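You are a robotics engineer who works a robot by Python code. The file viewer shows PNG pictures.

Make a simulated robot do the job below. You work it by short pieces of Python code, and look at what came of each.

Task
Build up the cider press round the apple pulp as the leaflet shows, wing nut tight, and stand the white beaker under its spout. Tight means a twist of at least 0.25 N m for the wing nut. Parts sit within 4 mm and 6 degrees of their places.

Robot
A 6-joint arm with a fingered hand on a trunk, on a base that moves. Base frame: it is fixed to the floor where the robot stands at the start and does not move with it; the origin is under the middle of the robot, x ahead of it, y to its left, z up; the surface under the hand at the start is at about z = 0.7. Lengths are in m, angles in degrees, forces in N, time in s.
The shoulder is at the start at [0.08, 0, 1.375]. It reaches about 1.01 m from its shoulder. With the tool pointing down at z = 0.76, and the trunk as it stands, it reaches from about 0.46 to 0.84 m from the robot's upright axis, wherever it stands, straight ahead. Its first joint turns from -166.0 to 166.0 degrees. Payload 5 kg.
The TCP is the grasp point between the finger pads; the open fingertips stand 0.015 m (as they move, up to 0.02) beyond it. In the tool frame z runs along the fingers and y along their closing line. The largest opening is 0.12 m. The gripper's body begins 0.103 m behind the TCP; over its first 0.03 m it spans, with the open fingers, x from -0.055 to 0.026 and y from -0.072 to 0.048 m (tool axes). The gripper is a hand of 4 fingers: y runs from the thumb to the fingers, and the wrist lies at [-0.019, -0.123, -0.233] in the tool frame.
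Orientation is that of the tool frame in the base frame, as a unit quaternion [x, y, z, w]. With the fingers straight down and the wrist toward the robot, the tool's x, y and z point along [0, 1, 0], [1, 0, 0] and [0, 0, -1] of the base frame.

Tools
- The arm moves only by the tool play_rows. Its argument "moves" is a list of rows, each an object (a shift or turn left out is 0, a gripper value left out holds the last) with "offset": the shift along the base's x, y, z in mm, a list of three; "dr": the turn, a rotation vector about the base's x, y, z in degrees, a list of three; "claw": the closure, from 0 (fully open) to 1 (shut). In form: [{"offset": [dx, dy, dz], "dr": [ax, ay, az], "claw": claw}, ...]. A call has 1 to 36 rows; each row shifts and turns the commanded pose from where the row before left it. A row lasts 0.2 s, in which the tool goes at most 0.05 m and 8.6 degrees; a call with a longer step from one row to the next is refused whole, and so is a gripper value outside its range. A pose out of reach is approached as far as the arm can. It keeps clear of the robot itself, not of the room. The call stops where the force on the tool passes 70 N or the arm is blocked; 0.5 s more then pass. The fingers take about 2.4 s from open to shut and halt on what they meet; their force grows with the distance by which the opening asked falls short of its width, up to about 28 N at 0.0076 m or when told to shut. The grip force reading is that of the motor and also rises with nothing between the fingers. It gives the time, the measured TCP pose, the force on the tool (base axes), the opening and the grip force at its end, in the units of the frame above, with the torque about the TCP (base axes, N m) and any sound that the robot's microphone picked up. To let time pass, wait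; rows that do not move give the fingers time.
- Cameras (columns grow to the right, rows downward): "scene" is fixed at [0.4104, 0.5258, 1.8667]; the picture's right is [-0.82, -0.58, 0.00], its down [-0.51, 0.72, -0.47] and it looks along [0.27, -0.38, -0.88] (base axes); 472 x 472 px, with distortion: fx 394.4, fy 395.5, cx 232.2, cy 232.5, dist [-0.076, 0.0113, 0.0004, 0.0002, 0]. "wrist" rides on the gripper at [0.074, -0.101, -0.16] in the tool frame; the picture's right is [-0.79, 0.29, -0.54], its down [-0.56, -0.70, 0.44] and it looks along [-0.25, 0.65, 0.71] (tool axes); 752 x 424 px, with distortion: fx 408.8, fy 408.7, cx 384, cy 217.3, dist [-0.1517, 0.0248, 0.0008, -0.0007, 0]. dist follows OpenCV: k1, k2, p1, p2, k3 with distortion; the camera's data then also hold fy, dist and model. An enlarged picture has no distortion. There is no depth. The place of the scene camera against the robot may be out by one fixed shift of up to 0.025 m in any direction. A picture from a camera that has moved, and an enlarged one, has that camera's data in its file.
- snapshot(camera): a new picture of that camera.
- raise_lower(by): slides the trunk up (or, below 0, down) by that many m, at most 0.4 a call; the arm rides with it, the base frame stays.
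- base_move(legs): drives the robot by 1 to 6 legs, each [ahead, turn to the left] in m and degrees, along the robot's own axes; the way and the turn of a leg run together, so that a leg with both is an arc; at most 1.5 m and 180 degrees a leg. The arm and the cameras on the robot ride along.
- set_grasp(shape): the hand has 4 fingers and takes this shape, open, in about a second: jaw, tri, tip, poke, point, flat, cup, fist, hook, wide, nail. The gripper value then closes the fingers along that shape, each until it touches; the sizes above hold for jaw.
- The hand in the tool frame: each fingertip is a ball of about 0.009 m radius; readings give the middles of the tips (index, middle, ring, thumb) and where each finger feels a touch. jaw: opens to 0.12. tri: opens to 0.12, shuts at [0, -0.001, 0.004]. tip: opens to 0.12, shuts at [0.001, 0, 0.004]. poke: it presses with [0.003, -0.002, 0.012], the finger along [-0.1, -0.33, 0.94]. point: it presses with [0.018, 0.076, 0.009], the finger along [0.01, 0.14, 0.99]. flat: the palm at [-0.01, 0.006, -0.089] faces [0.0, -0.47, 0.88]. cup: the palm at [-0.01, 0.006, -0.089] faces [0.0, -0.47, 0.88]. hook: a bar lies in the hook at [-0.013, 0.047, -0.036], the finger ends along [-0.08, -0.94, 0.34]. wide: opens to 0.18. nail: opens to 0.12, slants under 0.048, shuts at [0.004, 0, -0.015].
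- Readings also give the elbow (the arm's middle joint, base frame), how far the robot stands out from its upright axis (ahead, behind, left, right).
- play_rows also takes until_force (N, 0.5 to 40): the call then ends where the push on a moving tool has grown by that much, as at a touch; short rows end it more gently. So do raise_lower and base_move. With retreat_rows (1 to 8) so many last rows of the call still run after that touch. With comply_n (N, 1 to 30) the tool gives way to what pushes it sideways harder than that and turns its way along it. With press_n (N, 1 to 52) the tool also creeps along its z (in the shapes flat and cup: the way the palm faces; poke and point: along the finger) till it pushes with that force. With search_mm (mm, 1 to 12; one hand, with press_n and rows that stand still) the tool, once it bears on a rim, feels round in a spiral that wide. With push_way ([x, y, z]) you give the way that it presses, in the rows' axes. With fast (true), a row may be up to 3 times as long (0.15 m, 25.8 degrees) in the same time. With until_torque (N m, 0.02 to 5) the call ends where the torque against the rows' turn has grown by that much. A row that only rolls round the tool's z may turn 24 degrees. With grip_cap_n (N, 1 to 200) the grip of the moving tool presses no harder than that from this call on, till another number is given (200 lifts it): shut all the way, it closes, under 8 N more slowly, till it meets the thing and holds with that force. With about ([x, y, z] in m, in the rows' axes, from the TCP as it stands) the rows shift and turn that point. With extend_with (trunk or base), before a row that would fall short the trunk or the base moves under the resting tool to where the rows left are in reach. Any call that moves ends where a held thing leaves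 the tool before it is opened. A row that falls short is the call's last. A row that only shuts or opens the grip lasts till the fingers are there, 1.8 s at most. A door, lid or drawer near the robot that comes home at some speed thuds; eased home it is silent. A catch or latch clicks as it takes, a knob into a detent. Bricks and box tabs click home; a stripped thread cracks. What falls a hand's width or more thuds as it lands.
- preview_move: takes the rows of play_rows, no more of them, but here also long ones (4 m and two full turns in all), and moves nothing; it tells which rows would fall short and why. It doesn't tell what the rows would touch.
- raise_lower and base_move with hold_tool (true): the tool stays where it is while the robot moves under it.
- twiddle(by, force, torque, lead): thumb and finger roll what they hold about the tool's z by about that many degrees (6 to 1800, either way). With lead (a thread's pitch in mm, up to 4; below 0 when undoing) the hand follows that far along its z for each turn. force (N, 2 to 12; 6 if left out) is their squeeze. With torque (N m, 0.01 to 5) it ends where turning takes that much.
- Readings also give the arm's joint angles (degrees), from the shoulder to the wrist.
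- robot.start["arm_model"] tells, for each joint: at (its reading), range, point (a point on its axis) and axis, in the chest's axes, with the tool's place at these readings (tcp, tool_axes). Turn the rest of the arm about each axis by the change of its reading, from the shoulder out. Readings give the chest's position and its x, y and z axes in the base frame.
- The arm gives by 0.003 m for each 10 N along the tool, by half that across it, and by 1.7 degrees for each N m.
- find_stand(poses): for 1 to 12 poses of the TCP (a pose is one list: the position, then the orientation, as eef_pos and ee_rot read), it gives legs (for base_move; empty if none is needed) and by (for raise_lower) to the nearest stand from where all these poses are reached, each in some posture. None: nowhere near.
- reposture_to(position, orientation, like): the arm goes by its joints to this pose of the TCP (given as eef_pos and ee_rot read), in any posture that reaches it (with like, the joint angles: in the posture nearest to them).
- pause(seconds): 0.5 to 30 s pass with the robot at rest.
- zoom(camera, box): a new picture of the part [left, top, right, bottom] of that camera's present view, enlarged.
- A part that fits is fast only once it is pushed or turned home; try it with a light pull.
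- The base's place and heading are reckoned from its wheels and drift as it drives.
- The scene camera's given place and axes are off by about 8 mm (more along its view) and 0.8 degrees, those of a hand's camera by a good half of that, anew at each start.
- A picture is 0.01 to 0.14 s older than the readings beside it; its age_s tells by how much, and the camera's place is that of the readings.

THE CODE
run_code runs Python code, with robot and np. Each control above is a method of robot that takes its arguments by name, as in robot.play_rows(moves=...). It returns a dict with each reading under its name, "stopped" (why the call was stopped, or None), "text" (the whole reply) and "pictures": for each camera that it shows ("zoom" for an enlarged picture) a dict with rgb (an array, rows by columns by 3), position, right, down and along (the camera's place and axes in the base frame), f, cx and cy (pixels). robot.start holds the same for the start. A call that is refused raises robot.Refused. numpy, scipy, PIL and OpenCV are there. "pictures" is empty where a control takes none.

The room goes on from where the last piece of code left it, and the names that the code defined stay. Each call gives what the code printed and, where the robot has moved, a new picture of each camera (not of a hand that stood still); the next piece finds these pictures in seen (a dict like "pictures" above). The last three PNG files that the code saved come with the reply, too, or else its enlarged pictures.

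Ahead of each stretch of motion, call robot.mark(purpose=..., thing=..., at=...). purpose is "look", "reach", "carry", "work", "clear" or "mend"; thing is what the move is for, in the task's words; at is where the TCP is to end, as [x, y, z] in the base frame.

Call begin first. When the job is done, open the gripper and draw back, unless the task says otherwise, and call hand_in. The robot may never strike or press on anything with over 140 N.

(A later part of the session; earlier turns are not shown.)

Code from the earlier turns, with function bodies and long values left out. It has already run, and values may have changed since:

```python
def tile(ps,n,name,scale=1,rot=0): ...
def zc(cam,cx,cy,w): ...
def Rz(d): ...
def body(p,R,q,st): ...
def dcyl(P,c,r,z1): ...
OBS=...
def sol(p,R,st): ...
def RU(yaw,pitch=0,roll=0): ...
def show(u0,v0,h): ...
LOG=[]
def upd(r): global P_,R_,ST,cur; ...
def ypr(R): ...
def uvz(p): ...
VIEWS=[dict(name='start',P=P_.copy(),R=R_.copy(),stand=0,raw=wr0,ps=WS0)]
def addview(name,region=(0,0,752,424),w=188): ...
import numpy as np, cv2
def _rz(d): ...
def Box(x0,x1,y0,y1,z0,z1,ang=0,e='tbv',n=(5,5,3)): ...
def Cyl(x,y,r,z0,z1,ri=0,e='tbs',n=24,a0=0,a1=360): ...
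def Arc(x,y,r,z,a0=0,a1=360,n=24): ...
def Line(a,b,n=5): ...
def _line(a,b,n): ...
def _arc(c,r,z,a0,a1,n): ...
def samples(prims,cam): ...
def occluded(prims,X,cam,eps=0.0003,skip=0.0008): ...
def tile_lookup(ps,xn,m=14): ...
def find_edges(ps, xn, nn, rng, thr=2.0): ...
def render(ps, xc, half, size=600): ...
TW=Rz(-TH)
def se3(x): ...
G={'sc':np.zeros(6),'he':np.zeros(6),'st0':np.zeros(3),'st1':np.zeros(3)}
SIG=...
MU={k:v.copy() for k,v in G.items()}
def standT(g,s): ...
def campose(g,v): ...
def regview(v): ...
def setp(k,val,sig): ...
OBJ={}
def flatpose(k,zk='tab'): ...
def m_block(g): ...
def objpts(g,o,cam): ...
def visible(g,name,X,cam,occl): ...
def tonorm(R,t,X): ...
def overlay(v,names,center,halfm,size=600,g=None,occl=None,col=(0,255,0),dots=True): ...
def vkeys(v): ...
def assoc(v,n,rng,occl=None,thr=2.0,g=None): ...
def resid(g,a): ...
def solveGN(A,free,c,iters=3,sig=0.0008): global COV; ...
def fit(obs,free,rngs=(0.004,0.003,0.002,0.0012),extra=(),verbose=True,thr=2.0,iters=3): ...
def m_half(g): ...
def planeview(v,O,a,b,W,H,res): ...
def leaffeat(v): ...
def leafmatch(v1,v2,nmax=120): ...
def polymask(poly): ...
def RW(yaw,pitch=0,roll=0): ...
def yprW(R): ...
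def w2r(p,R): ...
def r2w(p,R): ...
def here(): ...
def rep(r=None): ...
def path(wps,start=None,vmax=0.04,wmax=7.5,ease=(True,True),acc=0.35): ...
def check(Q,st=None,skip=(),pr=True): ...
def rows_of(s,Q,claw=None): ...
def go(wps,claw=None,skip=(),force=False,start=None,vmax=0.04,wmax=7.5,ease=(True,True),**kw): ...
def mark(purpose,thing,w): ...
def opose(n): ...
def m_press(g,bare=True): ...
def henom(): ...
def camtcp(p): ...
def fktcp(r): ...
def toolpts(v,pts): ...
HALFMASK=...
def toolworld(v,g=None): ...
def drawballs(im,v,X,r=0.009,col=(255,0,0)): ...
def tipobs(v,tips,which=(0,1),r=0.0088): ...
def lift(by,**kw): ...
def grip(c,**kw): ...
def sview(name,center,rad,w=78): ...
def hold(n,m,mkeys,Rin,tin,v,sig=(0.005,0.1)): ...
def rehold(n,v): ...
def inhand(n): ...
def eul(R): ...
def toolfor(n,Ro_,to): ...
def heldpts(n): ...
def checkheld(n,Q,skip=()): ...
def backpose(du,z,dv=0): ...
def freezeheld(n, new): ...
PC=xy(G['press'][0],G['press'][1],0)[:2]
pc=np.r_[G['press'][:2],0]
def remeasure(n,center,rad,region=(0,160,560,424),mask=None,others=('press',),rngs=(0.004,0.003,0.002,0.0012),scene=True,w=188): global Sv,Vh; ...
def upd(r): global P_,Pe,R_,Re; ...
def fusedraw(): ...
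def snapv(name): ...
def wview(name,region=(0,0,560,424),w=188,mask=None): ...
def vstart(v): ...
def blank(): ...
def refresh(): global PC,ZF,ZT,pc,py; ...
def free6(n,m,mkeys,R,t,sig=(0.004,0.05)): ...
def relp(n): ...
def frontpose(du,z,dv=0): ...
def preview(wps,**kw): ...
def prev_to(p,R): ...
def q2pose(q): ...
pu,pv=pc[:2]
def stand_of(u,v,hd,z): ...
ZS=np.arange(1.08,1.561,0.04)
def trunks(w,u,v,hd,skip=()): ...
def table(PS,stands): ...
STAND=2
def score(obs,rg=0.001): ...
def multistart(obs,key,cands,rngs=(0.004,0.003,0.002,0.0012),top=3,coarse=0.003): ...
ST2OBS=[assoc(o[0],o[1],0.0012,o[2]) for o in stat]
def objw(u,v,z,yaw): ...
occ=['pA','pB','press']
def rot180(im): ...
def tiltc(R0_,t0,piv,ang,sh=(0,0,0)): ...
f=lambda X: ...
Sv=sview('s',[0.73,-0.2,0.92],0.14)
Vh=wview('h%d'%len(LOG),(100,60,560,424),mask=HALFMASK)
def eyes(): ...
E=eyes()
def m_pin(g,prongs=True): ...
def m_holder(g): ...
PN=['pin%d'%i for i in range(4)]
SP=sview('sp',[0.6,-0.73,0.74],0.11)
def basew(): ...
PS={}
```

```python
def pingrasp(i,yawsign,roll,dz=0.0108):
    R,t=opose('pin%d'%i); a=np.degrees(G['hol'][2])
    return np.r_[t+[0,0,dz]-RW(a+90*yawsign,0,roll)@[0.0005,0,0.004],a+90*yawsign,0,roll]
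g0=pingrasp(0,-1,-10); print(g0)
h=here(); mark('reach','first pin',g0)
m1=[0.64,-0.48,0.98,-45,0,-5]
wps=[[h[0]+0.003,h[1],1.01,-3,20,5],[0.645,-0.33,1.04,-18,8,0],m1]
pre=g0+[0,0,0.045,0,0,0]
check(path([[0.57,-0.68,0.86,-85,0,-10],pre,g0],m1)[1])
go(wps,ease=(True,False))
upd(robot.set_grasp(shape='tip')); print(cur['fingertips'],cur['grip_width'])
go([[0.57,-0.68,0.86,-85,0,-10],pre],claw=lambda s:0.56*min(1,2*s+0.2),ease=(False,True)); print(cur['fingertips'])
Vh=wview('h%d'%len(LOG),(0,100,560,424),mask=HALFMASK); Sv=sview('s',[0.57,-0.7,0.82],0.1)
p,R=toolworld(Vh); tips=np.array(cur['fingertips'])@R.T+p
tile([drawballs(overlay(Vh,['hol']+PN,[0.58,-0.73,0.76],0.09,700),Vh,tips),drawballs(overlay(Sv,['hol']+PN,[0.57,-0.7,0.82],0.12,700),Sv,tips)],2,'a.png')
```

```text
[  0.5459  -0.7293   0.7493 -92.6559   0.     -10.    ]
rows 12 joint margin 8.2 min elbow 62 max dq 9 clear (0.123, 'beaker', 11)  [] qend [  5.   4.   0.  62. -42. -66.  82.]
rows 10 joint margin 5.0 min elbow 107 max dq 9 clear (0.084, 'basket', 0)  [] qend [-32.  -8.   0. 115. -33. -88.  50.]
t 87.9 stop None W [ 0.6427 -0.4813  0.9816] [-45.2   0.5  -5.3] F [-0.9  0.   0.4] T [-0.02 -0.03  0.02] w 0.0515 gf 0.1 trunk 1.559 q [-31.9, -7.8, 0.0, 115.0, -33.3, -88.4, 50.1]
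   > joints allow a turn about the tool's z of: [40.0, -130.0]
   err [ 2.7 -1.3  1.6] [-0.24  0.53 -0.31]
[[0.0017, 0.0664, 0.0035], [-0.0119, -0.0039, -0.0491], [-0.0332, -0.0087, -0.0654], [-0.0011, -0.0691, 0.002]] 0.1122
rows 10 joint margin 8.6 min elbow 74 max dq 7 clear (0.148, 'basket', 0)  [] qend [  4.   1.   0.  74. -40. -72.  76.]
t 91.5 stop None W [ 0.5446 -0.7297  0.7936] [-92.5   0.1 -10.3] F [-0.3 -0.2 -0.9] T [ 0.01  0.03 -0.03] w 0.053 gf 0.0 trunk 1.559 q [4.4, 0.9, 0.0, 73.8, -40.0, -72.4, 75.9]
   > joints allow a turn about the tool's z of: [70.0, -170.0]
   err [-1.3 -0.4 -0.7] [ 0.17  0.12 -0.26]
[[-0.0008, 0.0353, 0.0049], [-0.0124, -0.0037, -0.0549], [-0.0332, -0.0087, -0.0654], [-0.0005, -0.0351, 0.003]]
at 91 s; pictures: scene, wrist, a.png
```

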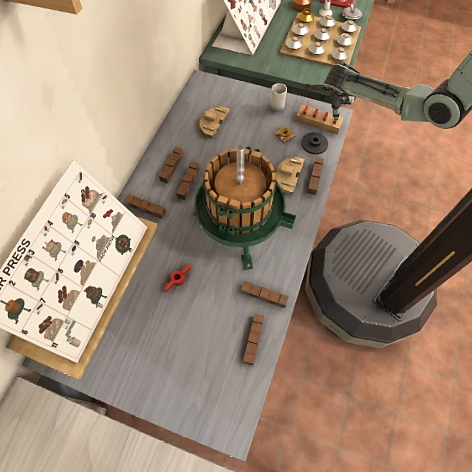

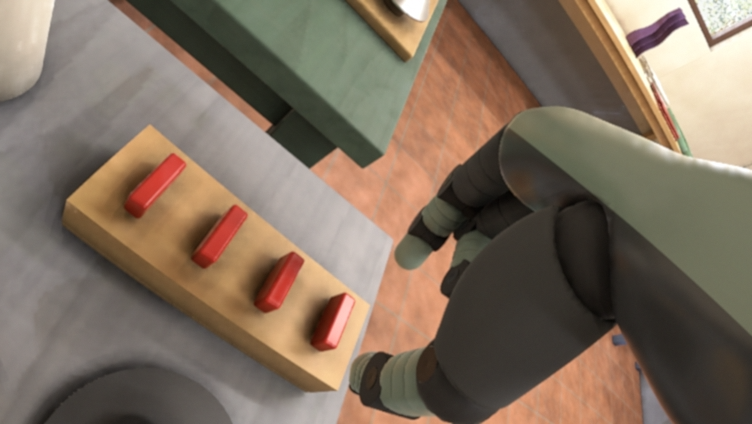

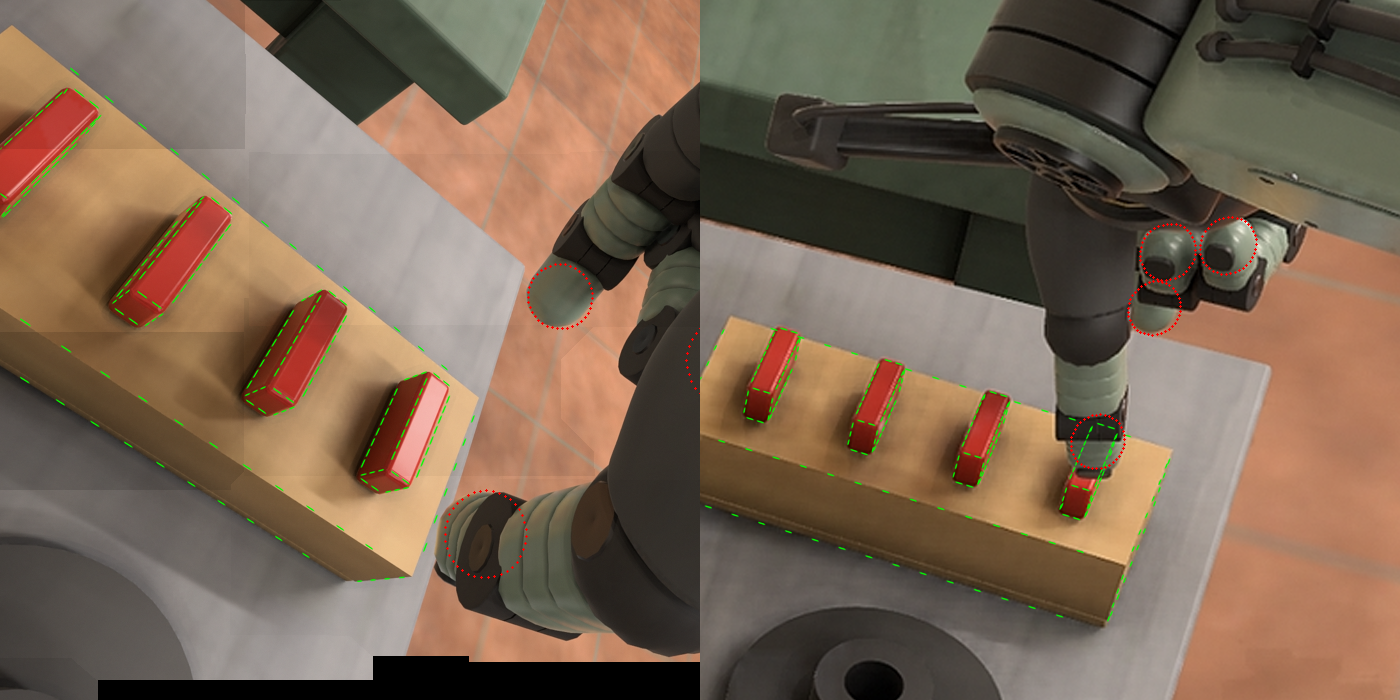

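```python
TIPMASK=polymask([(392,255),(420,205),(455,160),(510,105),(580,100),(752,170),(752,424),(665,424),(612,330),(500,424),(380,424),(345,390),(352,352),(425,345),(440,290),(405,272)])
Vh['mask']=TIPMASK; VIEWS.append(Vh); HO=['hol']+PN
PA=fit([(v,n,HO) for v in (SP,Vh) for n in HO],['hol','hod','pnd','st2']+PN+['v_'+v['name'] for v in VIEWS[-2:]],rngs=(0.003,0.002,0.0012),extra=ST2OBS,verbose=2)
g0=pingrasp(0,-1,-10); print(g0,vstart(Vh))
go([g0],start=vstart(Vh),vmax=0.02)
grip(1.0,grip_cap_n=10); print(cur['fingertips'])
Vg=snapv('g'); pg,Rg=toolworld(Vg); Rp,tp=opose('pin0')
tile([zc('wrist',380,300,150)],1,'a.png')
```

```text
sp/hol:69/69,0.13 sp/pin0:41/41,0.30 sp/pin1:39/40,0.29 sp/pin2:39/39,0.18 sp/pin3:39/39,0.26 h31/hol:62/62,0.07 h31/pin0:39/39,0.16 h31/pin1:38/39,0.16 h31/pin2:39/39,0.19 h31/pin3:39/39,0.17
   hol [ 0.6058 -0.7319 -0.0472] +- [0.1 0.3 2.4]
   hod [0.085  0.03   0.0338 0.0401] +- [0.1 0.1 0.3 0.4]
   pnd [0.0162 0.0046 0.0149 0.011  0.003  0.024 ] +- [0.2 0.1 0.3 2.  1.  6. ]
   st2 [-0.0038  0.0042  0.0088] +- [0.6 0.4 1.1]
   pin0 [-0.     -0.0001 -0.001 ] +- [ 0.7  0.3 10.1]
   pin1 [ 0.     -0.0001  0.0042] +- [ 0.3  0.3 10.1]
   pin2 [-0.     -0.0001 -0.0031] +- [0.3 0.3 9.4]
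   pin3 [-0.     -0.0002  0.0042] +- [0.7 0.4 9.3]
   v_h23 [ 0.0005 -0.      0.0006  0.0012  0.0012  0.0008] +- [0.4 0.4 0.3 0.7 0.6 1.1]
   v_h31 [-0.0005  0.      0.0001  0.0001  0.0005 -0.0002] +- [0.4 0.4 0.3 1.1 1.1 1.1]
[  0.5458  -0.7292   0.7492 -92.705    0.     -10.    ] [  0.5441  -0.7301   0.7938 -92.5289   0.1131 -10.2899]
rows 5 joint margin 17.6 min elbow 62 max dq 4 clear (0.123, 'beaker', 4)  [] qend [  4.   4.   0.  62. -42. -66.  82.]
t 92.8 stop None W [ 0.547  -0.7282  0.7485] [-93.    0.1  -9.8] F [ 0.   0.5 -0.6] T [ 0.   -0.02 -0.01] w 0.0531 gf 0.1 trunk 1.559 q [4.2, 4.4, 0.0, 61.3, -42.0, -65.6, 82.9]
   > joints allow a turn about the tool's z of: [40.0, -140.0]
   err [ 1.2  1.  -0.8] [-0.27  0.06  0.25]
t 94.7 stop None W [ 0.547  -0.7286  0.7491] [-92.9  -0.   -9.7] F [ 0.7 -0.8  0.8] T [-0.05  0.05 -0.01] w 0.0339 gf 5.0 trunk 1.559 q [4.2, 4.3, 0.0, 61.5, -42.0, -65.7, 82.8]
   > mean force: [-0.22, -0.28, 0.31]
   > touch: [[0.0023, 0.031, 0.0147], -, -, [0.003, -0.028, 0.0142]]
   > joints allow a turn about the tool's z of: [40.0, -140.0]
[[-0.0007, 0.029, 0.0045], [-0.0112, -0.0049, -0.0614], [-0.0326, -0.0083, -0.0701], [-0.0002, -0.0262, 0.0044]]
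at 95 s; pictures: scene, wrist, a.png
```

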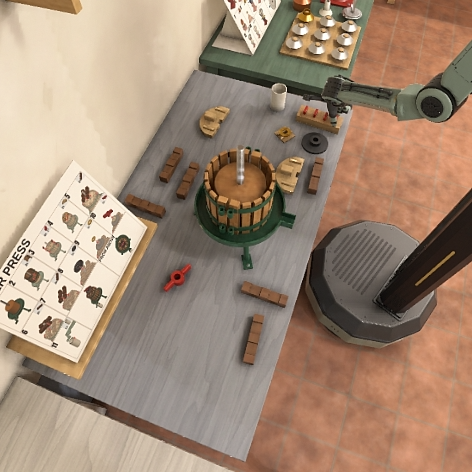

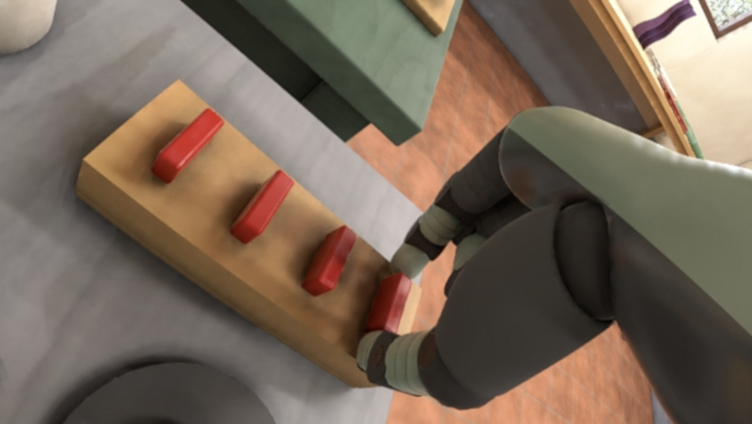

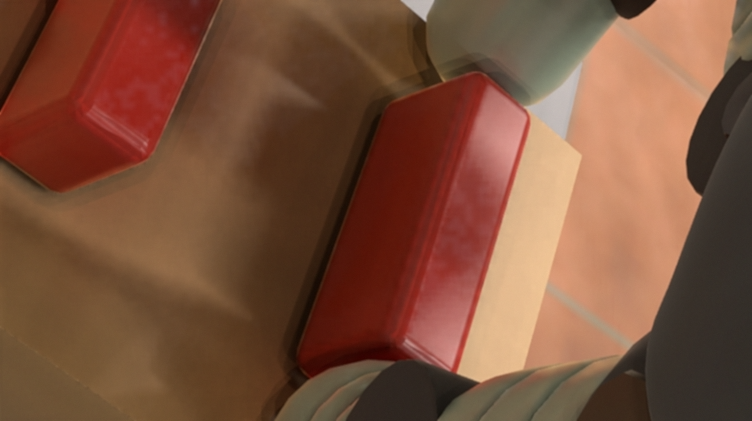

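```python
def dmove(d,**kw):
    Rs,_=standT(G,STAND); return {'offset':[round(float(a),2) for a in TW.T@Rs.T@np.array(d,float)],**kw}
upd(robot.play_rows(moves=[dmove([-0.6,0,1.0]),{},{},{}])); rep(); print(cur['fingertips']); blank()
```

```text
t 96.0 stop None W [ 0.5471 -0.728   0.7498] [-93.   -0.   -9.7] F [ 1.3  0.1 -0.3] T [-0.02  0.01 -0.03] w 0.0297 gf 9.4 trunk 1.559 q [4.2, 4.2, 0.0, 61.9, -41.9, -65.8, 82.7]
   > mean force: [0.08, 0.06, 0.24]
   > touch: [[0.0018, 0.0184, 0.0043], -, -, [0.0004, -0.0168, 0.0042]]
   > joints allow a turn about the tool's z of: [40.0, -150.0]
[[0.0015, 0.0246, 0.0052], [-0.0102, -0.0035, -0.0681], [-0.0333, -0.0052, -0.075], [-0.0004, -0.0234, 0.0031]]
at 96 s; pictures: scene, wrist, z.png
```

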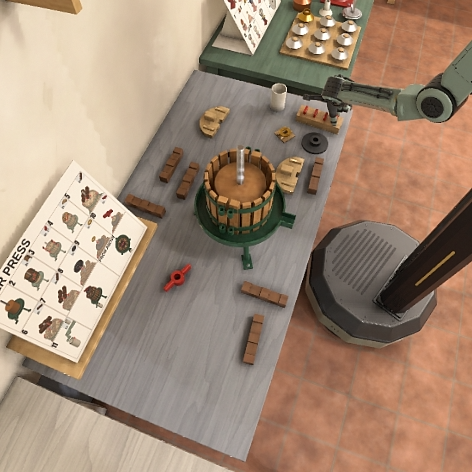

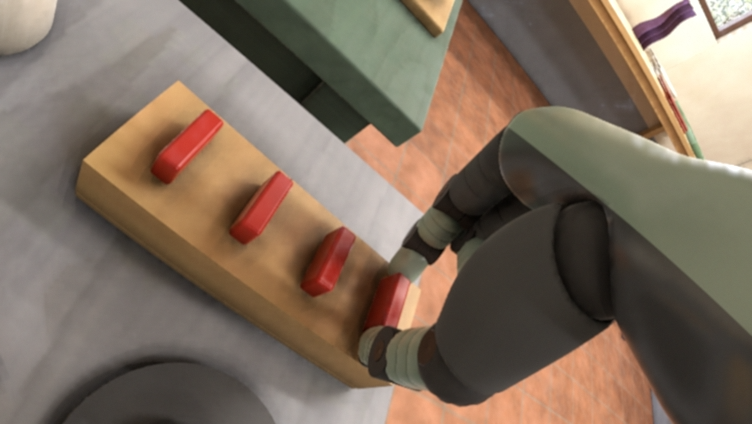

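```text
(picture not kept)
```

```python
Vg=snapv('g'); pg,Rg=toolworld(Vg); Rp,tp=opose('pin0')
mark('carry','first pin',[pu,pv+0.108,0.98])
go([here()+[0,0,0.05,0,0,0]],vmax=0.02,ease=(True,False))
Vh=wview('h%d'%len(LOG),(260,230,450,380),w=125,mask=None); hold('hp',m_pin,['pnd'],Rg.T@Rp,Rg.T@(tp-pg),Vh,sig=(0.003,0.15))
Sv=sview('s',opose('hp')[1],0.04)
tile([overlay(Vh,['hp'],opose('hp')[1],0.035,700),overlay(Sv,['hp'],opose('hp')[1],0.04,700)],2,'a.png')
```

```text
rows 4 joint margin 17.0 min elbow 64 max dq 4 clear (0.127, 'beaker', 0)  [] qend [  4.   1.   0.  75. -39. -73.  76.]
t 97.3 stop None W [ 0.5455 -0.7286  0.8004] [-93.   -0.   -9.7] F [ 0.9 -0.5 -0.9] T [ 0.01 -0.03  0.01] w 0.0295 gf 9.9 trunk 1.559 q [4.3, 0.4, 0.0, 75.7, -39.4, -73.5, 75.6]
   > touch: [[0.0015, 0.0174, 0.005], -, -, [0.0013, -0.0161, 0.0039]]
   > joints allow a turn about the tool's z of: [70.0, -170.0]
   err [-1.6 -0.6  0.6] [-0.02 -0.03 -0.04]
at 97 s; pictures: scene, wrist, a.png
```

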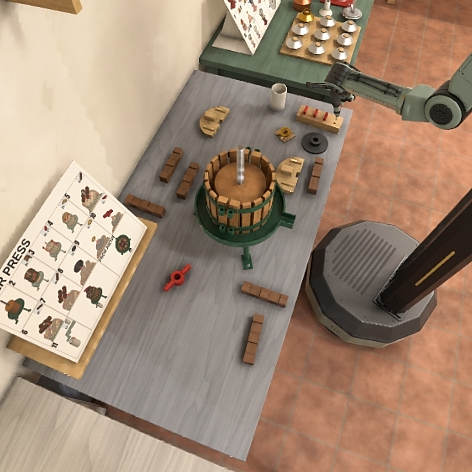

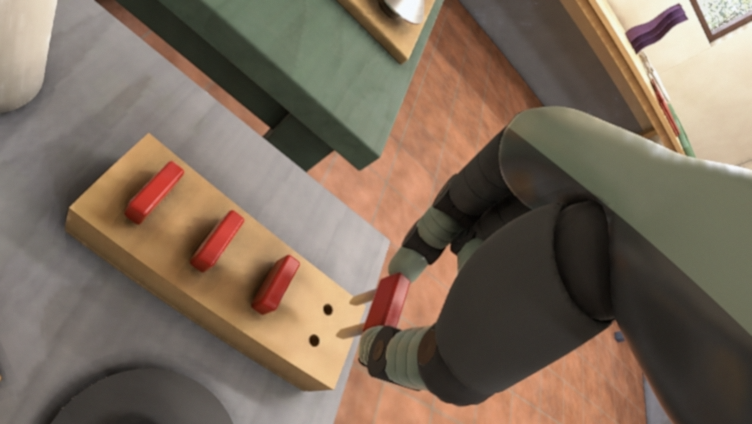

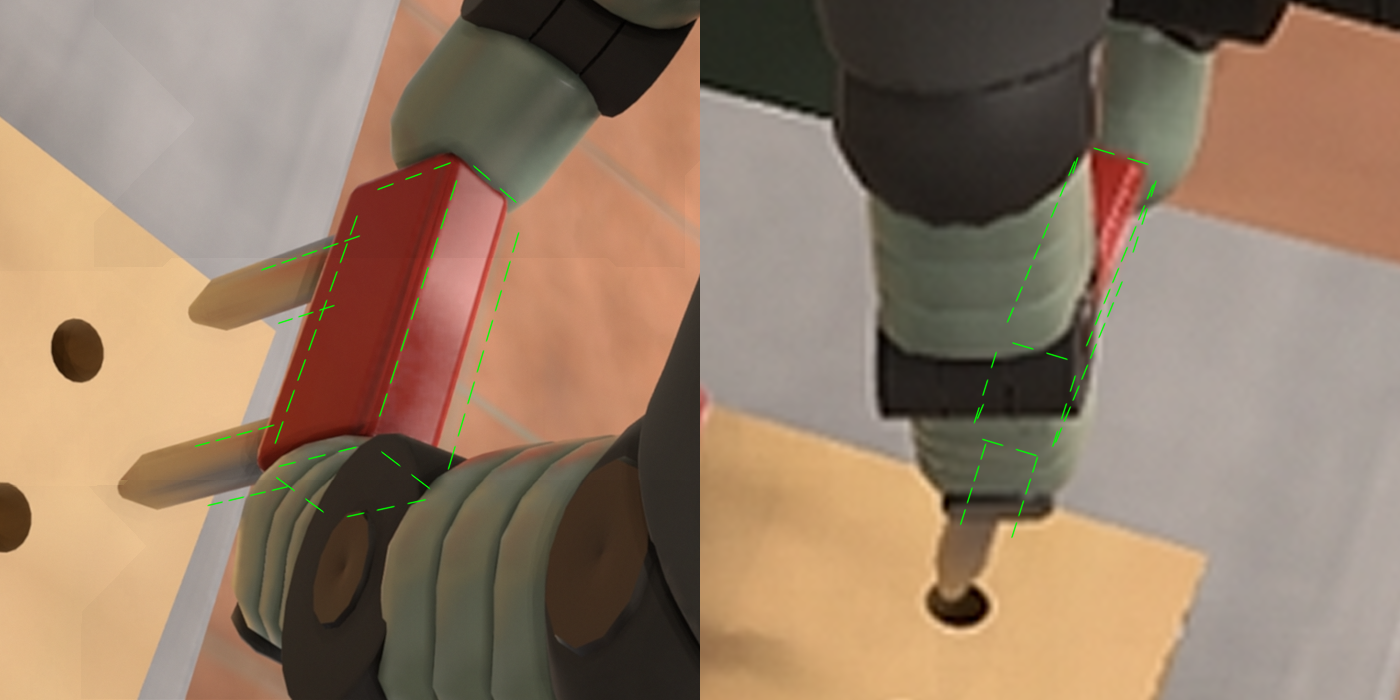

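```python
def ovray(v,x,y):
    xc,half,size=v['last']; xn=xc-half+(np.array([x,y])+0.5)/size*2*half; R,t=campose(G,v); r=R@np.r_[xn,1]; return t,r/np.linalg.norm(r),xn
def ovhit(v,x,y,z):
    t,r,_=ovray(v,x,y); return t+r*(z-t[2])/r[2]
h1,h2=ovhit(Vh,77,350,0.7342),ovhit(Vh,4,517,0.7342); print('holes',h1,h2,np.linalg.norm(h1-h2))
def ptobs(v,n,x,y,fnl,sig=0.0003):
    xn=ovray(v,x,y)[2]
    def fn(g):
        R,t=campose(g,v); Ro_,to=OBJ[n]['pose'](g); q,d=tonorm(R,t,(Ro_@fnl(g)+to)[None]); return (q[0]-xn)*d[0]
    return dict(fn=fn,w=np.ones(2),keys=vkeys(v)+OBJ[n]['keys'],c=0.003,sig=sig)
def m_pin(g,prongs=True):
    l,w,h,s,r,L=g['pnd']; P=[Box(-l,l,-w,w,0,h,e='tbv',n=(8,2,3))]
    if prongs: P+=[Cyl(k*s,0,r,-L+0.007,0,e='s',n=32) for k in (1,-1)]
    return P
OBJ['hp']['m']=m_pin
Rin,tin=inhand('hp'); sgn=np.sign(Rin[1,0]); print(sgn)
TP=[ptobs(Vh,'hp',190,313,lambda g:np.array([sgn*g['pnd'][3],0,-g['pnd'][5]])),ptobs(Vh,'hp',119,491,lambda g:np.array([-sgn*g['pnd'][3],0,-g['pnd'][5]]))]
Vh['mask']=polymask([(358,335),(385,322),(420,322),(440,290),(752,290),(752,424),(358,424)])
G['pnd'][5]=0.031; MU['pnd']=G['pnd'].copy(); SIG['pnd']=np.array([.0003,.0002,.0003,.002,.001,.006])
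fit([(Vh,'hp')],['hp','pnd'],rngs=(0.003,0.002,0.0012,0.001),extra=TP); print(eul(opose('hp')[0]),opose('hp')[1])
tile([overlay(Vh,['hp'],opose('hp')[1],0.035,600)],1,'a.png')
```

```text
holes [ 0.546  -0.7397  0.7342] [ 0.5469 -0.7179  0.7342] 0.021872375864041622
-1.0
h35/hp:54/54,0.12
   hp [0.0006 0.001  0.0005 0.0651 0.0531 0.0149] +- [ 1.   1.4  2.1 35.6 29.6 19.2]
   pnd [0.0162 0.0045 0.0148 0.0114 0.0029 0.0274] +- [0.3 0.2 0.3 0.3 0.2 1.8]
[85.83 -3.59 -2.97] [ 0.5453 -0.7299  0.7843]
at 97 s; pictures: a.png
```

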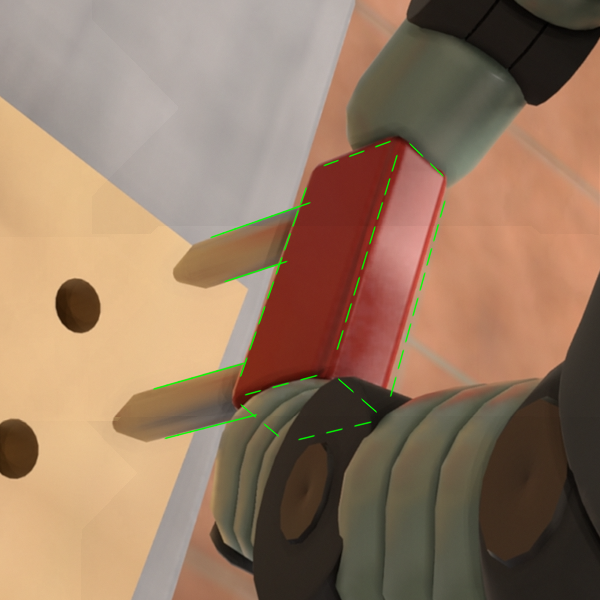

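```python
HALFW=[0.025]
def handsph():
    a=HALFW[0]
    S=[(0.003,a+0.012,-0.017,0.0105),(0.008,0.04+0.45*a,-0.04,0.012),(0.015,0.04,-0.09,0.015),(-0.04,0.035,-0.085,0.016),(-0.035,0.03,-0.042,0.011),(-0.035,0.005,-0.045,0.011),(-0.033,-0.007,-0.07,0.010),
       (0.002,-a-0.014,-0.018,0.012),(0.006,-0.035-0.45*a,-0.05,0.017),(0.008,-0.04,-0.085,0.021),(-0.015,0.01,-0.118,0.034),(-0.038,-0.02,-0.125,0.022),(0.005,0.015,-0.11,0.022)]
    return np.array(S)
_body0=body
def body(p,R,q,st):
    P,r=_body0(p,R,q,st); S=handsph(); r=r.copy(); r[17:22]=[0.05,0.045,0.042,0.04,0.036]; r[22:]=[0.022,0.015,0.015]
    return np.vstack([P,S[:,:3]@R.T+p]),np.r_[r,S[:,3]]
OBS['basket']=lambda P:dcyl(P,PC,0.097,0.98)
def pinpose(key,dz,du=0,dv=0):
    a,b=E[key+'A'],E[key+'B']; c=(a+b)/2; d=a-b; yaw=np.degrees(np.arctan2(d[1],d[0]))
    Rin,tin=inhand('hp')
    if Rin[1,0]<0: yaw+=180
    return toolfor('hp',_rz(yaw),c+[du,dv,dz])
G['hp'][3:]*=0.5
e=pinpose('Lhi',0.039); print(e)
wps=[[0.57,-0.66,0.89,-80,0,-10],[0.63,-0.46,1.02,-45,0,-10],[0.645,-0.25,1.055,-15,0,-10],[0.68,-0.115,1.05,-3,0,-10],e]
s,Q=path(wps); checkheld('hp',Q)
go(wps)
PINMASK=polymask([(358,335),(385,322),(420,322),(440,290),(410,280),(388,262),(420,205),(455,160),(510,105),(580,100),(752,170),(752,424),(665,424),(612,330),(490,405),(400,400),(358,370)])
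Vh=wview('h%d'%len(LOG),(240,220,480,424),w=125,mask=PINMASK); rehold('hp',Vh); Sv=sview('s',opose('hp')[1],0.05)
oc=['hp','pA','pB']
tile([overlay(Vh,oc,opose('hp')[1]+[0,0,-0.015],0.04,700),overlay(Sv,oc,opose('hp')[1]+[0,0,-0.015],0.04,700)],2,'a.png')
```

```text
[  0.7361  -0.0885   1.0199   2.0216   1.7462 -11.2161]
held {'table': (0.0774, 0), 'spindle': (0.0551, 17), 'pulp': (0.0477, 21), 'basket': (0.0101, 21)}
rows 22 joint margin 8.7 min elbow 79 max dq 7 clear (0.005, 'spindle', 16)  [] qend [-68.  22.   0.  82. -34. -83.  39.]
t 102.3 stop None W [ 0.7376 -0.0884  1.0192] [  2.3   1.5 -11.3] F [-0.3 -0.6 -0.2] T [ 0.03  0.03 -0.03] w 0.0295 gf 10.3 trunk 1.559 q [-67.3, 22.7, 0.0, 82.1, -33.5, -82.7, 38.5]
   > touch: [[0.0005, 0.0196, 0.0053], -, -, [0.0008, -0.0153, 0.0042]]
   > joints allow a turn about the tool's z of: [70.0, -130.0]
   err [ 1.6  0.1 -0.7] [ 0.25 -0.26 -0.07]
at 102 s; pictures: scene, wrist, a.png
```

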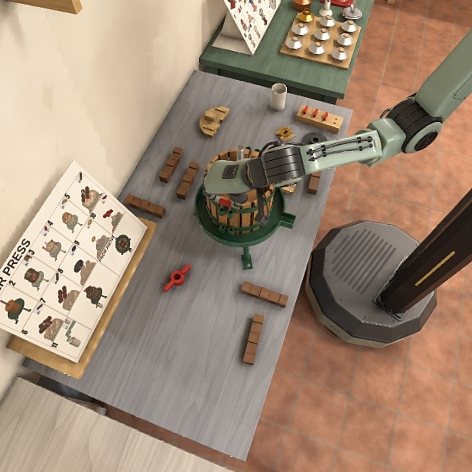

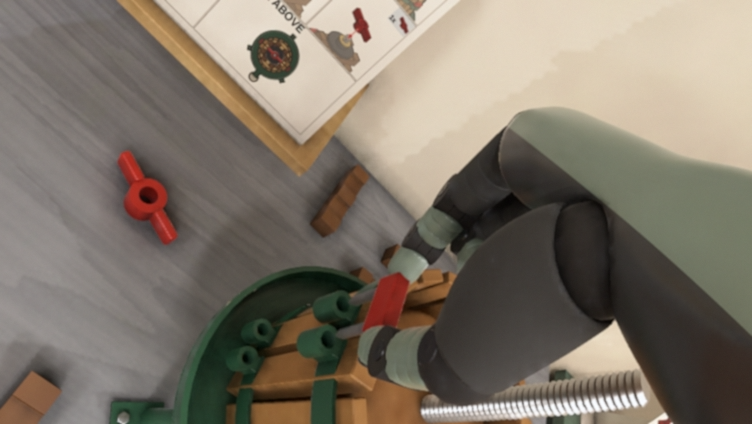

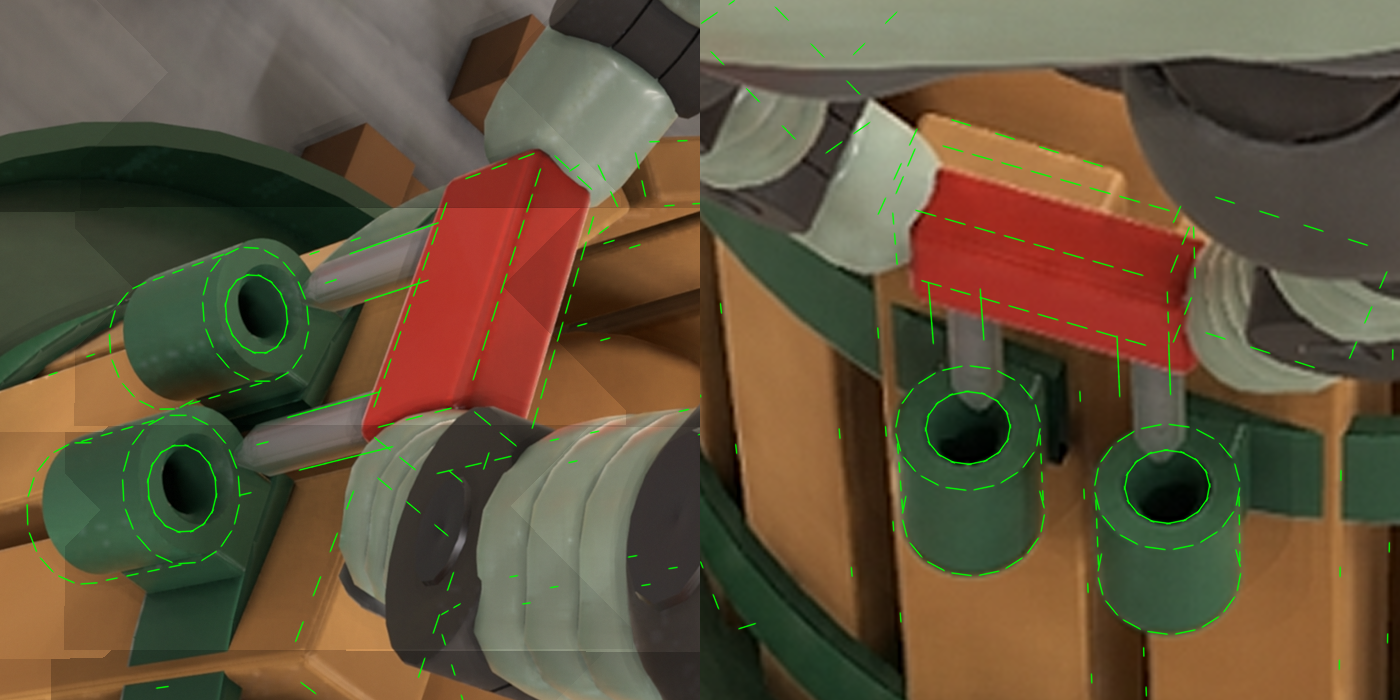

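```python
def tipfn(k): return lambda g:np.array([k*g['pnd'][3],0,-g['pnd'][5]])
sgn=np.sign(inhand('hp')[0][1,0])
TP=[ptobs(Vh,'hp',308,292,tipfn(sgn)),ptobs(Vh,'hp',241,451,tipfn(-sgn)),ptobs(Sv,'hp',282,411,tipfn(sgn)),ptobs(Sv,'hp',462,462,tipfn(-sgn))]
vk='v_'+Vh['name']; SIG[vk]=np.r_[[0.001]*3,[0.002]*3]
fit([(Vh,'pA',oc),(Vh,'pB',oc)],[vk],rngs=(0.0025,0.002,0.0012),verbose=2)
G['pnd'][3]=0.011; MU['pnd'][3]=0.011; SIG['pnd'][3]=1e-4
solveGN(TP,['hp','pnd'],0.002,4)
fit([(Vh,'hp',oc),(Sv,'hp',oc),(Vh,'pA',oc),(Vh,'pB',oc)],['hp','pnd',vk],rngs=(0.002,0.0012,0.001),extra=TP,verbose=2)
def pinrep(key):
    R,t=opose('hp'); s=np.sign(R[0,0]); L=G['pnd'][5]
    print('pin',eul(R),t,'tips-holes mm',np.round((R@[s*0.011,0,-L]+t-E[key+'A'])*1e3,1),np.round((R@[-s*0.011,0,-L]+t-E[key+'B'])*1e3,1))
pinrep('Lhi'); print(inhand('hp')[1])
tile([overlay(Vh,oc,opose('hp')[1]+[0,0,-0.015],0.04,700),overlay(Sv,oc,opose('hp')[1]+[0,0,-0.015],0.04,700)],2,'a.png')
```

```text
h36/pA:107/190,0.17 h36/pB:101/282,0.18
   v_h36 [-0.0013  0.0006 -0.0006  0.0012  0.0016 -0.0004] +- [0.5 0.5 0.5 1.3 1.3 1.6]
h36/hp:54/54,0.20 s/hp:53/61,0.21 h36/pA:104/190,0.21 h36/pB:100/282,0.19
   hp [ 0.002  -0.0005 -0.0013  0.0444  0.0498  0.0105] +- [ 0.5  0.5  0.9 14.2 17.8 11.4]
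   pnd [0.0161 0.0044 0.0147 0.011  0.003  0.0263] +- [0.2 0.1 0.3 0.1 0.1 0.9]
   v_h36 [-0.0011  0.0008 -0.0012 -0.0002  0.0017 -0.0002] +- [0.5 0.5 0.5 1.3 1.3 1.6]
pin [-178.54   -1.     -1.25] [ 0.7367 -0.0866  1.0032] tips-holes mm [-3.5  3.4 11.9] [-0.8  3.4 12.2]
[0.0039 0.0001 0.0141]
at 102 s; pictures: a.png
```

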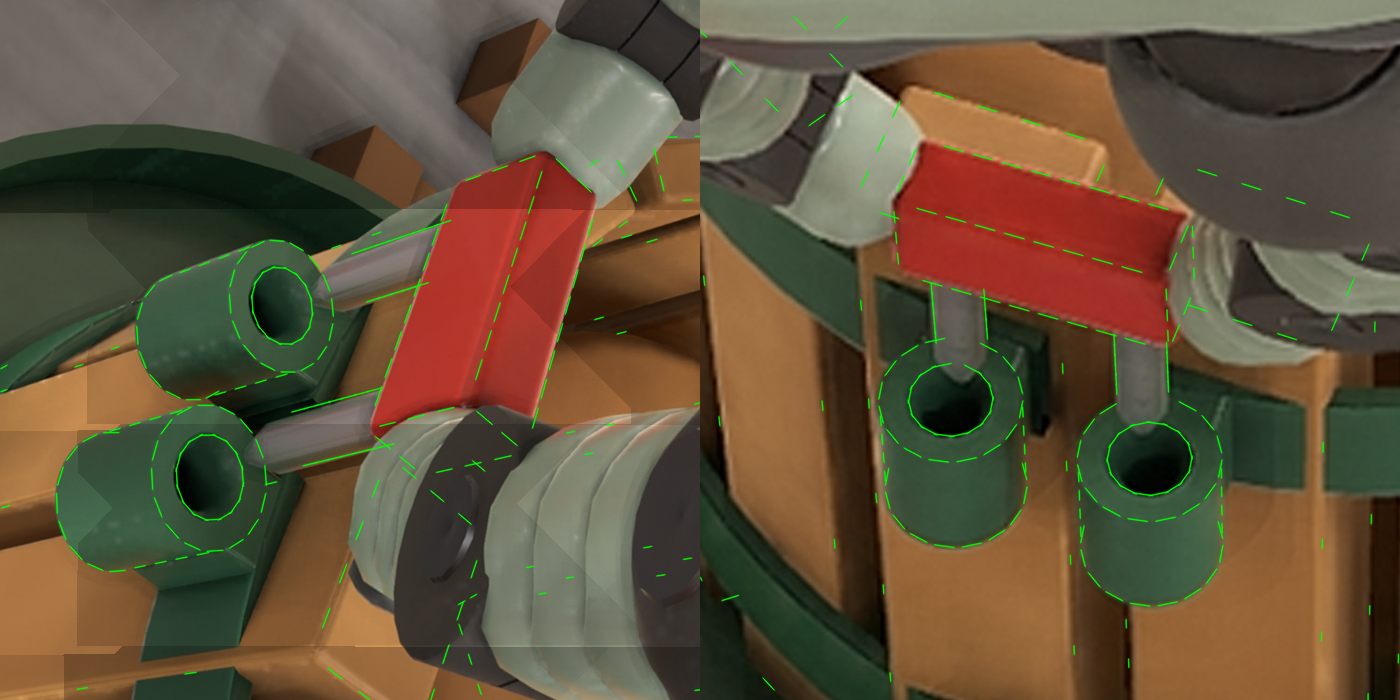

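```python
mark('work','first pin',pinpose('Lhi',0))
go([pinpose('Lhi',0.030,-0.0005),pinpose('Lhi',0.022,-0.0005),pinpose('Lhi',-0.002,-0.001)],start=vstart(Vh),vmax=0.005,wmax=2,ease=(False,False),until_force=7)
print(cur['fingertips'])
def pinlook(key,scene=True,rngs=(0.003,0.002,0.0012),show=True,halves=False):
    global Vh,Sv,E
    Vh=wview('h%d'%len(LOG),(240,220,480,424),w=125,mask=PINMASK); rehold('hp',Vh); vk='v_'+Vh['name']; SIG[vk]=np.r_[[0.001]*3,[0.002]*3]
    Sv=sview('s',opose('hp')[1],0.05); vs=[Vh,Sv] if scene else [Vh]
    fit([(v,n,oc) for v in vs for n in oc],['hp',vk]+(['pA','pB'] if halves else []),rngs=rngs,verbose=2); E=eyes(); pinrep(key)
    tile([overlay(v,oc,opose('hp')[1]+[0,0,-0.01],0.04,600) for v in (Vh,Sv)],2,'a.png')
pinlook('Lhi')
```

```text
rows 9 joint margin 32.9 min elbow 76 max dq 1 clear (0.009, 'basket', 8)  [] qend [-68.  22.   0.  76. -36. -77.  43.]
t 104.4 stop None W [ 0.739  -0.0909  0.9804] [  2.3   2.5 -12.5] F [ 0.2 -0.9  2.5] T [0.01 0.07 0.01] w 0.0296 gf 9.9 trunk 1.559 q [-67.7, 22.1, 0.0, 76.1, -35.8, -77.4, 42.4]
   > touch: [[0.0004, 0.0189, 0.0048], -, -, [0.0008, -0.0147, 0.0036]]
   > joints allow a turn about the tool's z of: [60.0, -130.0]
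   err [ 2.3 -0.7  2.9] [-0.01  0.15  0.1 ]
[[0.0015, 0.0246, 0.0052], [-0.0112, -0.0023, -0.0692], [-0.0332, -0.0048, -0.0772], [0.0006, -0.0236, 0.003]]
h37/hp:29/29,0.14 h37/pA:82/151,0.42 h37/pB:87/241,0.70 s/hp:35/44,0.35 s/pA:121/326,0.58 s/pB:123/314,0.66
   hp [ 0.0013 -0.0009 -0.0001 -0.0612  0.0577 -0.0332] +- [ 0.5  0.5  1.1 47.2 30.6 24.1]
   v_h37 [-0.0016  0.0004 -0.0003  0.0007  0.0004 -0.0003] +- [0.5 0.5 0.5 1.4 1.6 1.8]
pin [-174.93    5.59   -0.37] [ 0.7392 -0.0902  0.9645] tips-holes mm [  1.9   0.3 -25.4] [  4.8  -1.  -27.6]
at 104 s; pictures: scene, wrist, a.png
```

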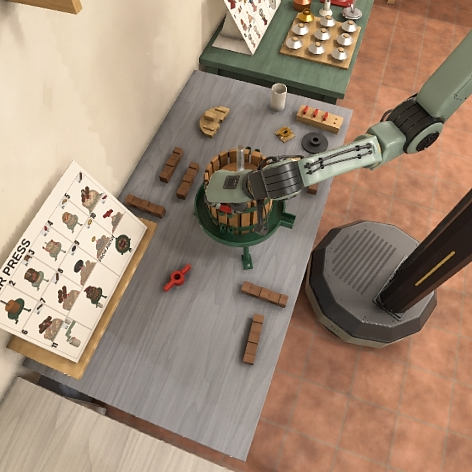

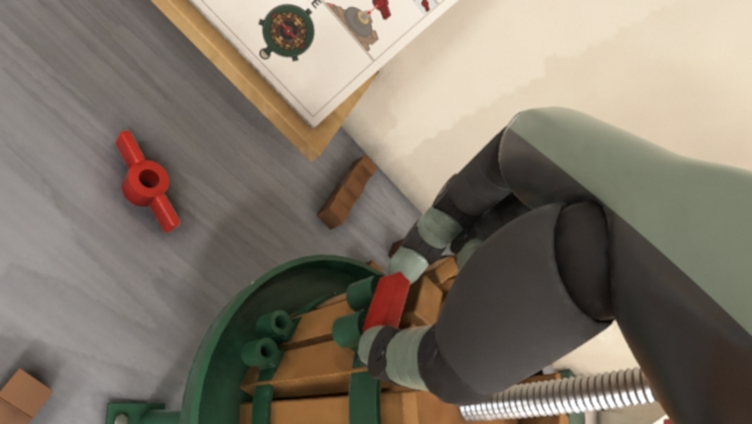

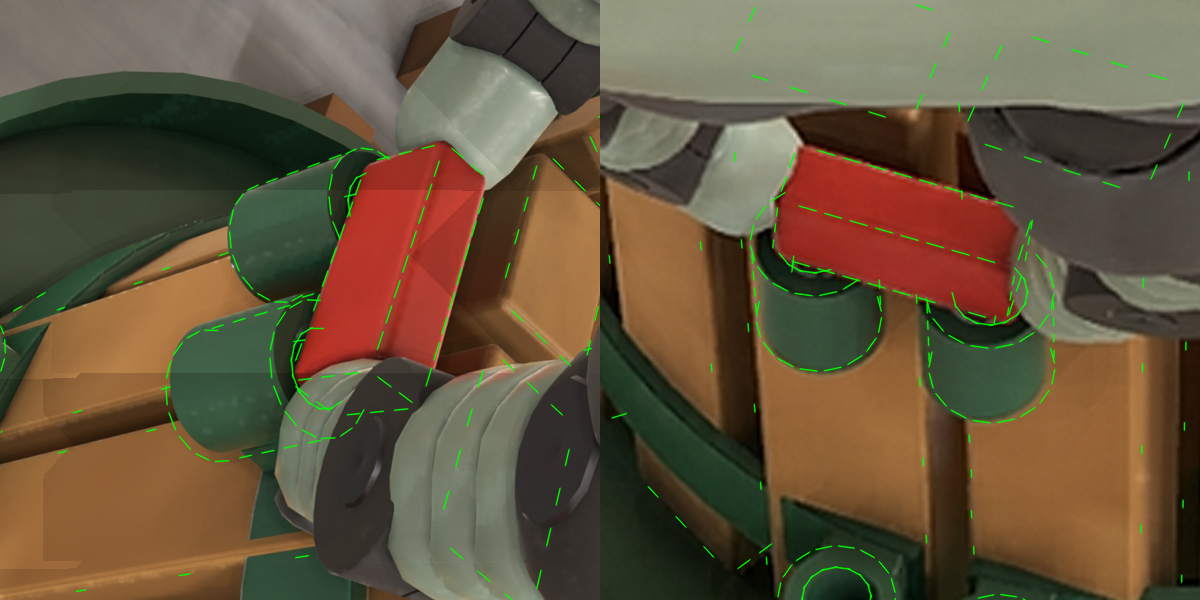

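```python
upd(robot.play_rows(moves=[dmove([-0.7,0,-1.0]),dmove([-0.5,0,-1.0]),{}],until_force=6)); rep()
h=here(); mark('clear','first pin',h[:3]+[0,0.01,0.05])
upd(robot.play_rows(moves=[dmove([0,0,0.5],claw=0.56)])); rep()
g1=pingrasp(1,-1,8,0.0118); pre=g1+[0,0,0.04,0,0,0]
wps=[[h[0]-0.002,h[1]+0.004,1.025,2,1,-12],[0.665,-0.115,1.05,-3,0,-10],[0.625,-0.25,1.04,-15,0,-5],[0.62,-0.46,0.98,-45,0,0],[0.595,-0.67,0.86,-82,0,6],pre]
s,Q=path(wps); check(Q); check([g1])
```

```text
t 105.1 stop None W [ 0.7381 -0.0902  0.9805] [  2.3   2.5 -12.4] F [1.2 0.6 5.5] T [-0.01  0.04  0.  ] w 0.03 gf 10.3 trunk 1.559 q [-67.8, 22.0, 0.0, 76.0, -35.8, -77.3, 42.6]
   > touch: [[0.001, 0.0189, 0.0042], -, -, [0.0002, -0.0149, 0.0041]]
   > joints allow a turn about the tool's z of: [60.0, -130.0]
t 107.5 stop None W [ 0.7365 -0.0899  0.9784] [  2.3   2.5 -12.4] F [-0.4  0.5  0.5] T [ 0.03  0.02 -0.02] w 0.0537 gf 0.1 trunk 1.559 q [-67.9, 21.9, 0.0, 76.0, -35.8, -77.3, 42.7]
   > joints allow a turn about the tool's z of: [60.0, -130.0]
rows 23 joint margin 2.6 min elbow 77 max dq 8 clear (0.021, 'basket', 0)  [] qend [  7.  -3.   0.  77. -37. -56.  85.]
rows 1 joint margin 16.3 min elbow 66 max dq 0 clear (0.056, 'table', 0)  [] qend [  7.  -0.   0.  66. -41. -50.  91.]
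at 108 s; pictures: scene, wrist
```

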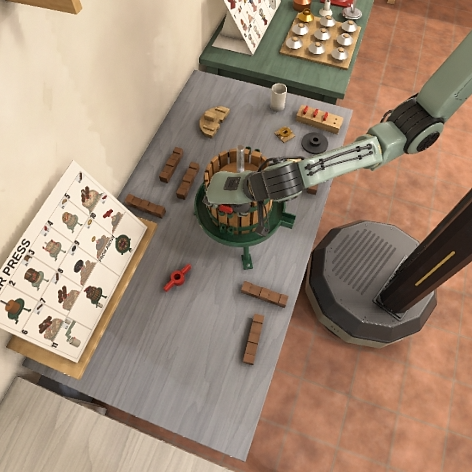

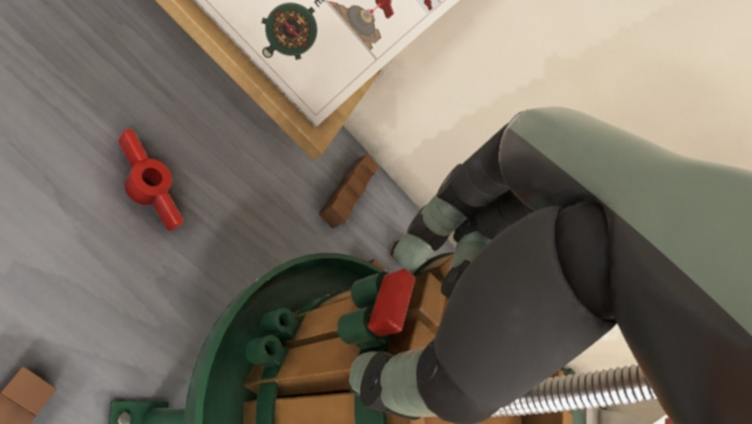

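```python
g1=pingrasp(1,-1,-10,0.0120); pre=g1+[0,0,0.035,0,0,0]; mark('reach','second pin',g1)
wps=[[h[0]-0.002,h[1]+0.004,1.025,2,1,-12],[0.665,-0.115,1.05,-3,0,-10],[0.625,-0.25,1.04,-15,0,-10],[0.62,-0.46,0.98,-45,0,-10],[0.595,-0.67,0.86,-82,0,-10],pre]
go(wps)
def lookpin(i):
    global Vh
    Vh=wview('h%d'%len(LOG),(60,130,420,400),mask=TIPMASK); vk='v_'+Vh['name']; SIG[vk]=np.r_[[0.001]*3,[0.002]*3]; rem=['hol']+PN[i:]
    fit([(Vh,n,rem) for n in rem],[vk],rngs=(0.003,0.002,0.0012),verbose=2)
lookpin(1)
Sv=sview('s',[0.73,-0.2,0.92],0.14); occ=['pA','pB','press']
fit([(Sv,n,occ) for n in ('pA','pB')],['pA','pB'],rngs=(0.003,0.002,0.0012)); relp('pA'); relp('pB'); E=eyes()
for k in ('Llo','Lhi','Rlo','Rhi'): print(k,E[k+'A'],E[k+'B'],'gap',np.round((E[k+'A']-E[k+'B'])*1e3,1))
tile([overlay(Sv,occ,[0.73,-0.2,0.92],0.15,800)],1,'a.png')
```

```text
rows 23 joint margin 8.4 min elbow 65 max dq 9 clear (0.021, 'basket', 0)  [] qend [  2.   7.   0.  65. -40. -72.  80.]
t 112.5 stop None W [ 0.5853 -0.7319  0.7844] [-92.7   0.  -10. ] F [0.6 0.7 0.4] T [-0.    0.03 -0.02] w 0.0535 gf 0.1 trunk 1.559 q [2.2, 7.1, 0.0, 64.7, -40.3, -71.5, 79.7]
   > joints allow a turn about the tool's z of: [40.0, -150.0]
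   err [-0.7 -0.8 -1.1] [ 0.05  0.03 -0.04]
h40/hol:59/62,0.10 h40/pin1:38/39,0.13 h40/pin2:38/39,0.17 h40/pin3:39/39,0.26
   v_h40 [-0.0008  0.0001  0.0003  0.0001  0.0009  0.0004] +- [0.4 0.4 0.4 1.8 1.7 1.6]
s/pA:234/258,0.18 s/pB:244/273,0.15
   pA [ 0.0027  0.0002 -0.      0.0017 -0.0017  0.0068] +- [0.4 0.7 0.8 2.  2.1 1.2]
   pB [-0.0003 -0.0004  0.0003  0.0008 -0.0014 -0.0139] +- [0.3 0.7 0.9 2.  1.8 1.2]
pA ypr [-179.61    0.1    -0.09] rel mm [  2.7   0.2 120. ]
pB ypr [-0.8  -0.08  0.05] rel mm [ -0.3  -0.4 120.3]
Llo [ 0.7497 -0.0889  0.8653] [ 0.7272 -0.0896  0.8655] gap [22.5  0.7 -0.2]
Lhi [ 0.7495 -0.089   0.9653] [ 0.7271 -0.0896  0.9655] gap [22.5  0.6 -0.2]
Rlo [ 0.7529 -0.305   0.865 ] [ 0.726  -0.3057  0.8654] gap [27.   0.7 -0.4]
Rhi [ 0.7528 -0.3052  0.9649] [ 0.7258 -0.3058  0.9653] gap [26.9  0.6 -0.4]
at 113 s; pictures: scene, wrist, a.png
```

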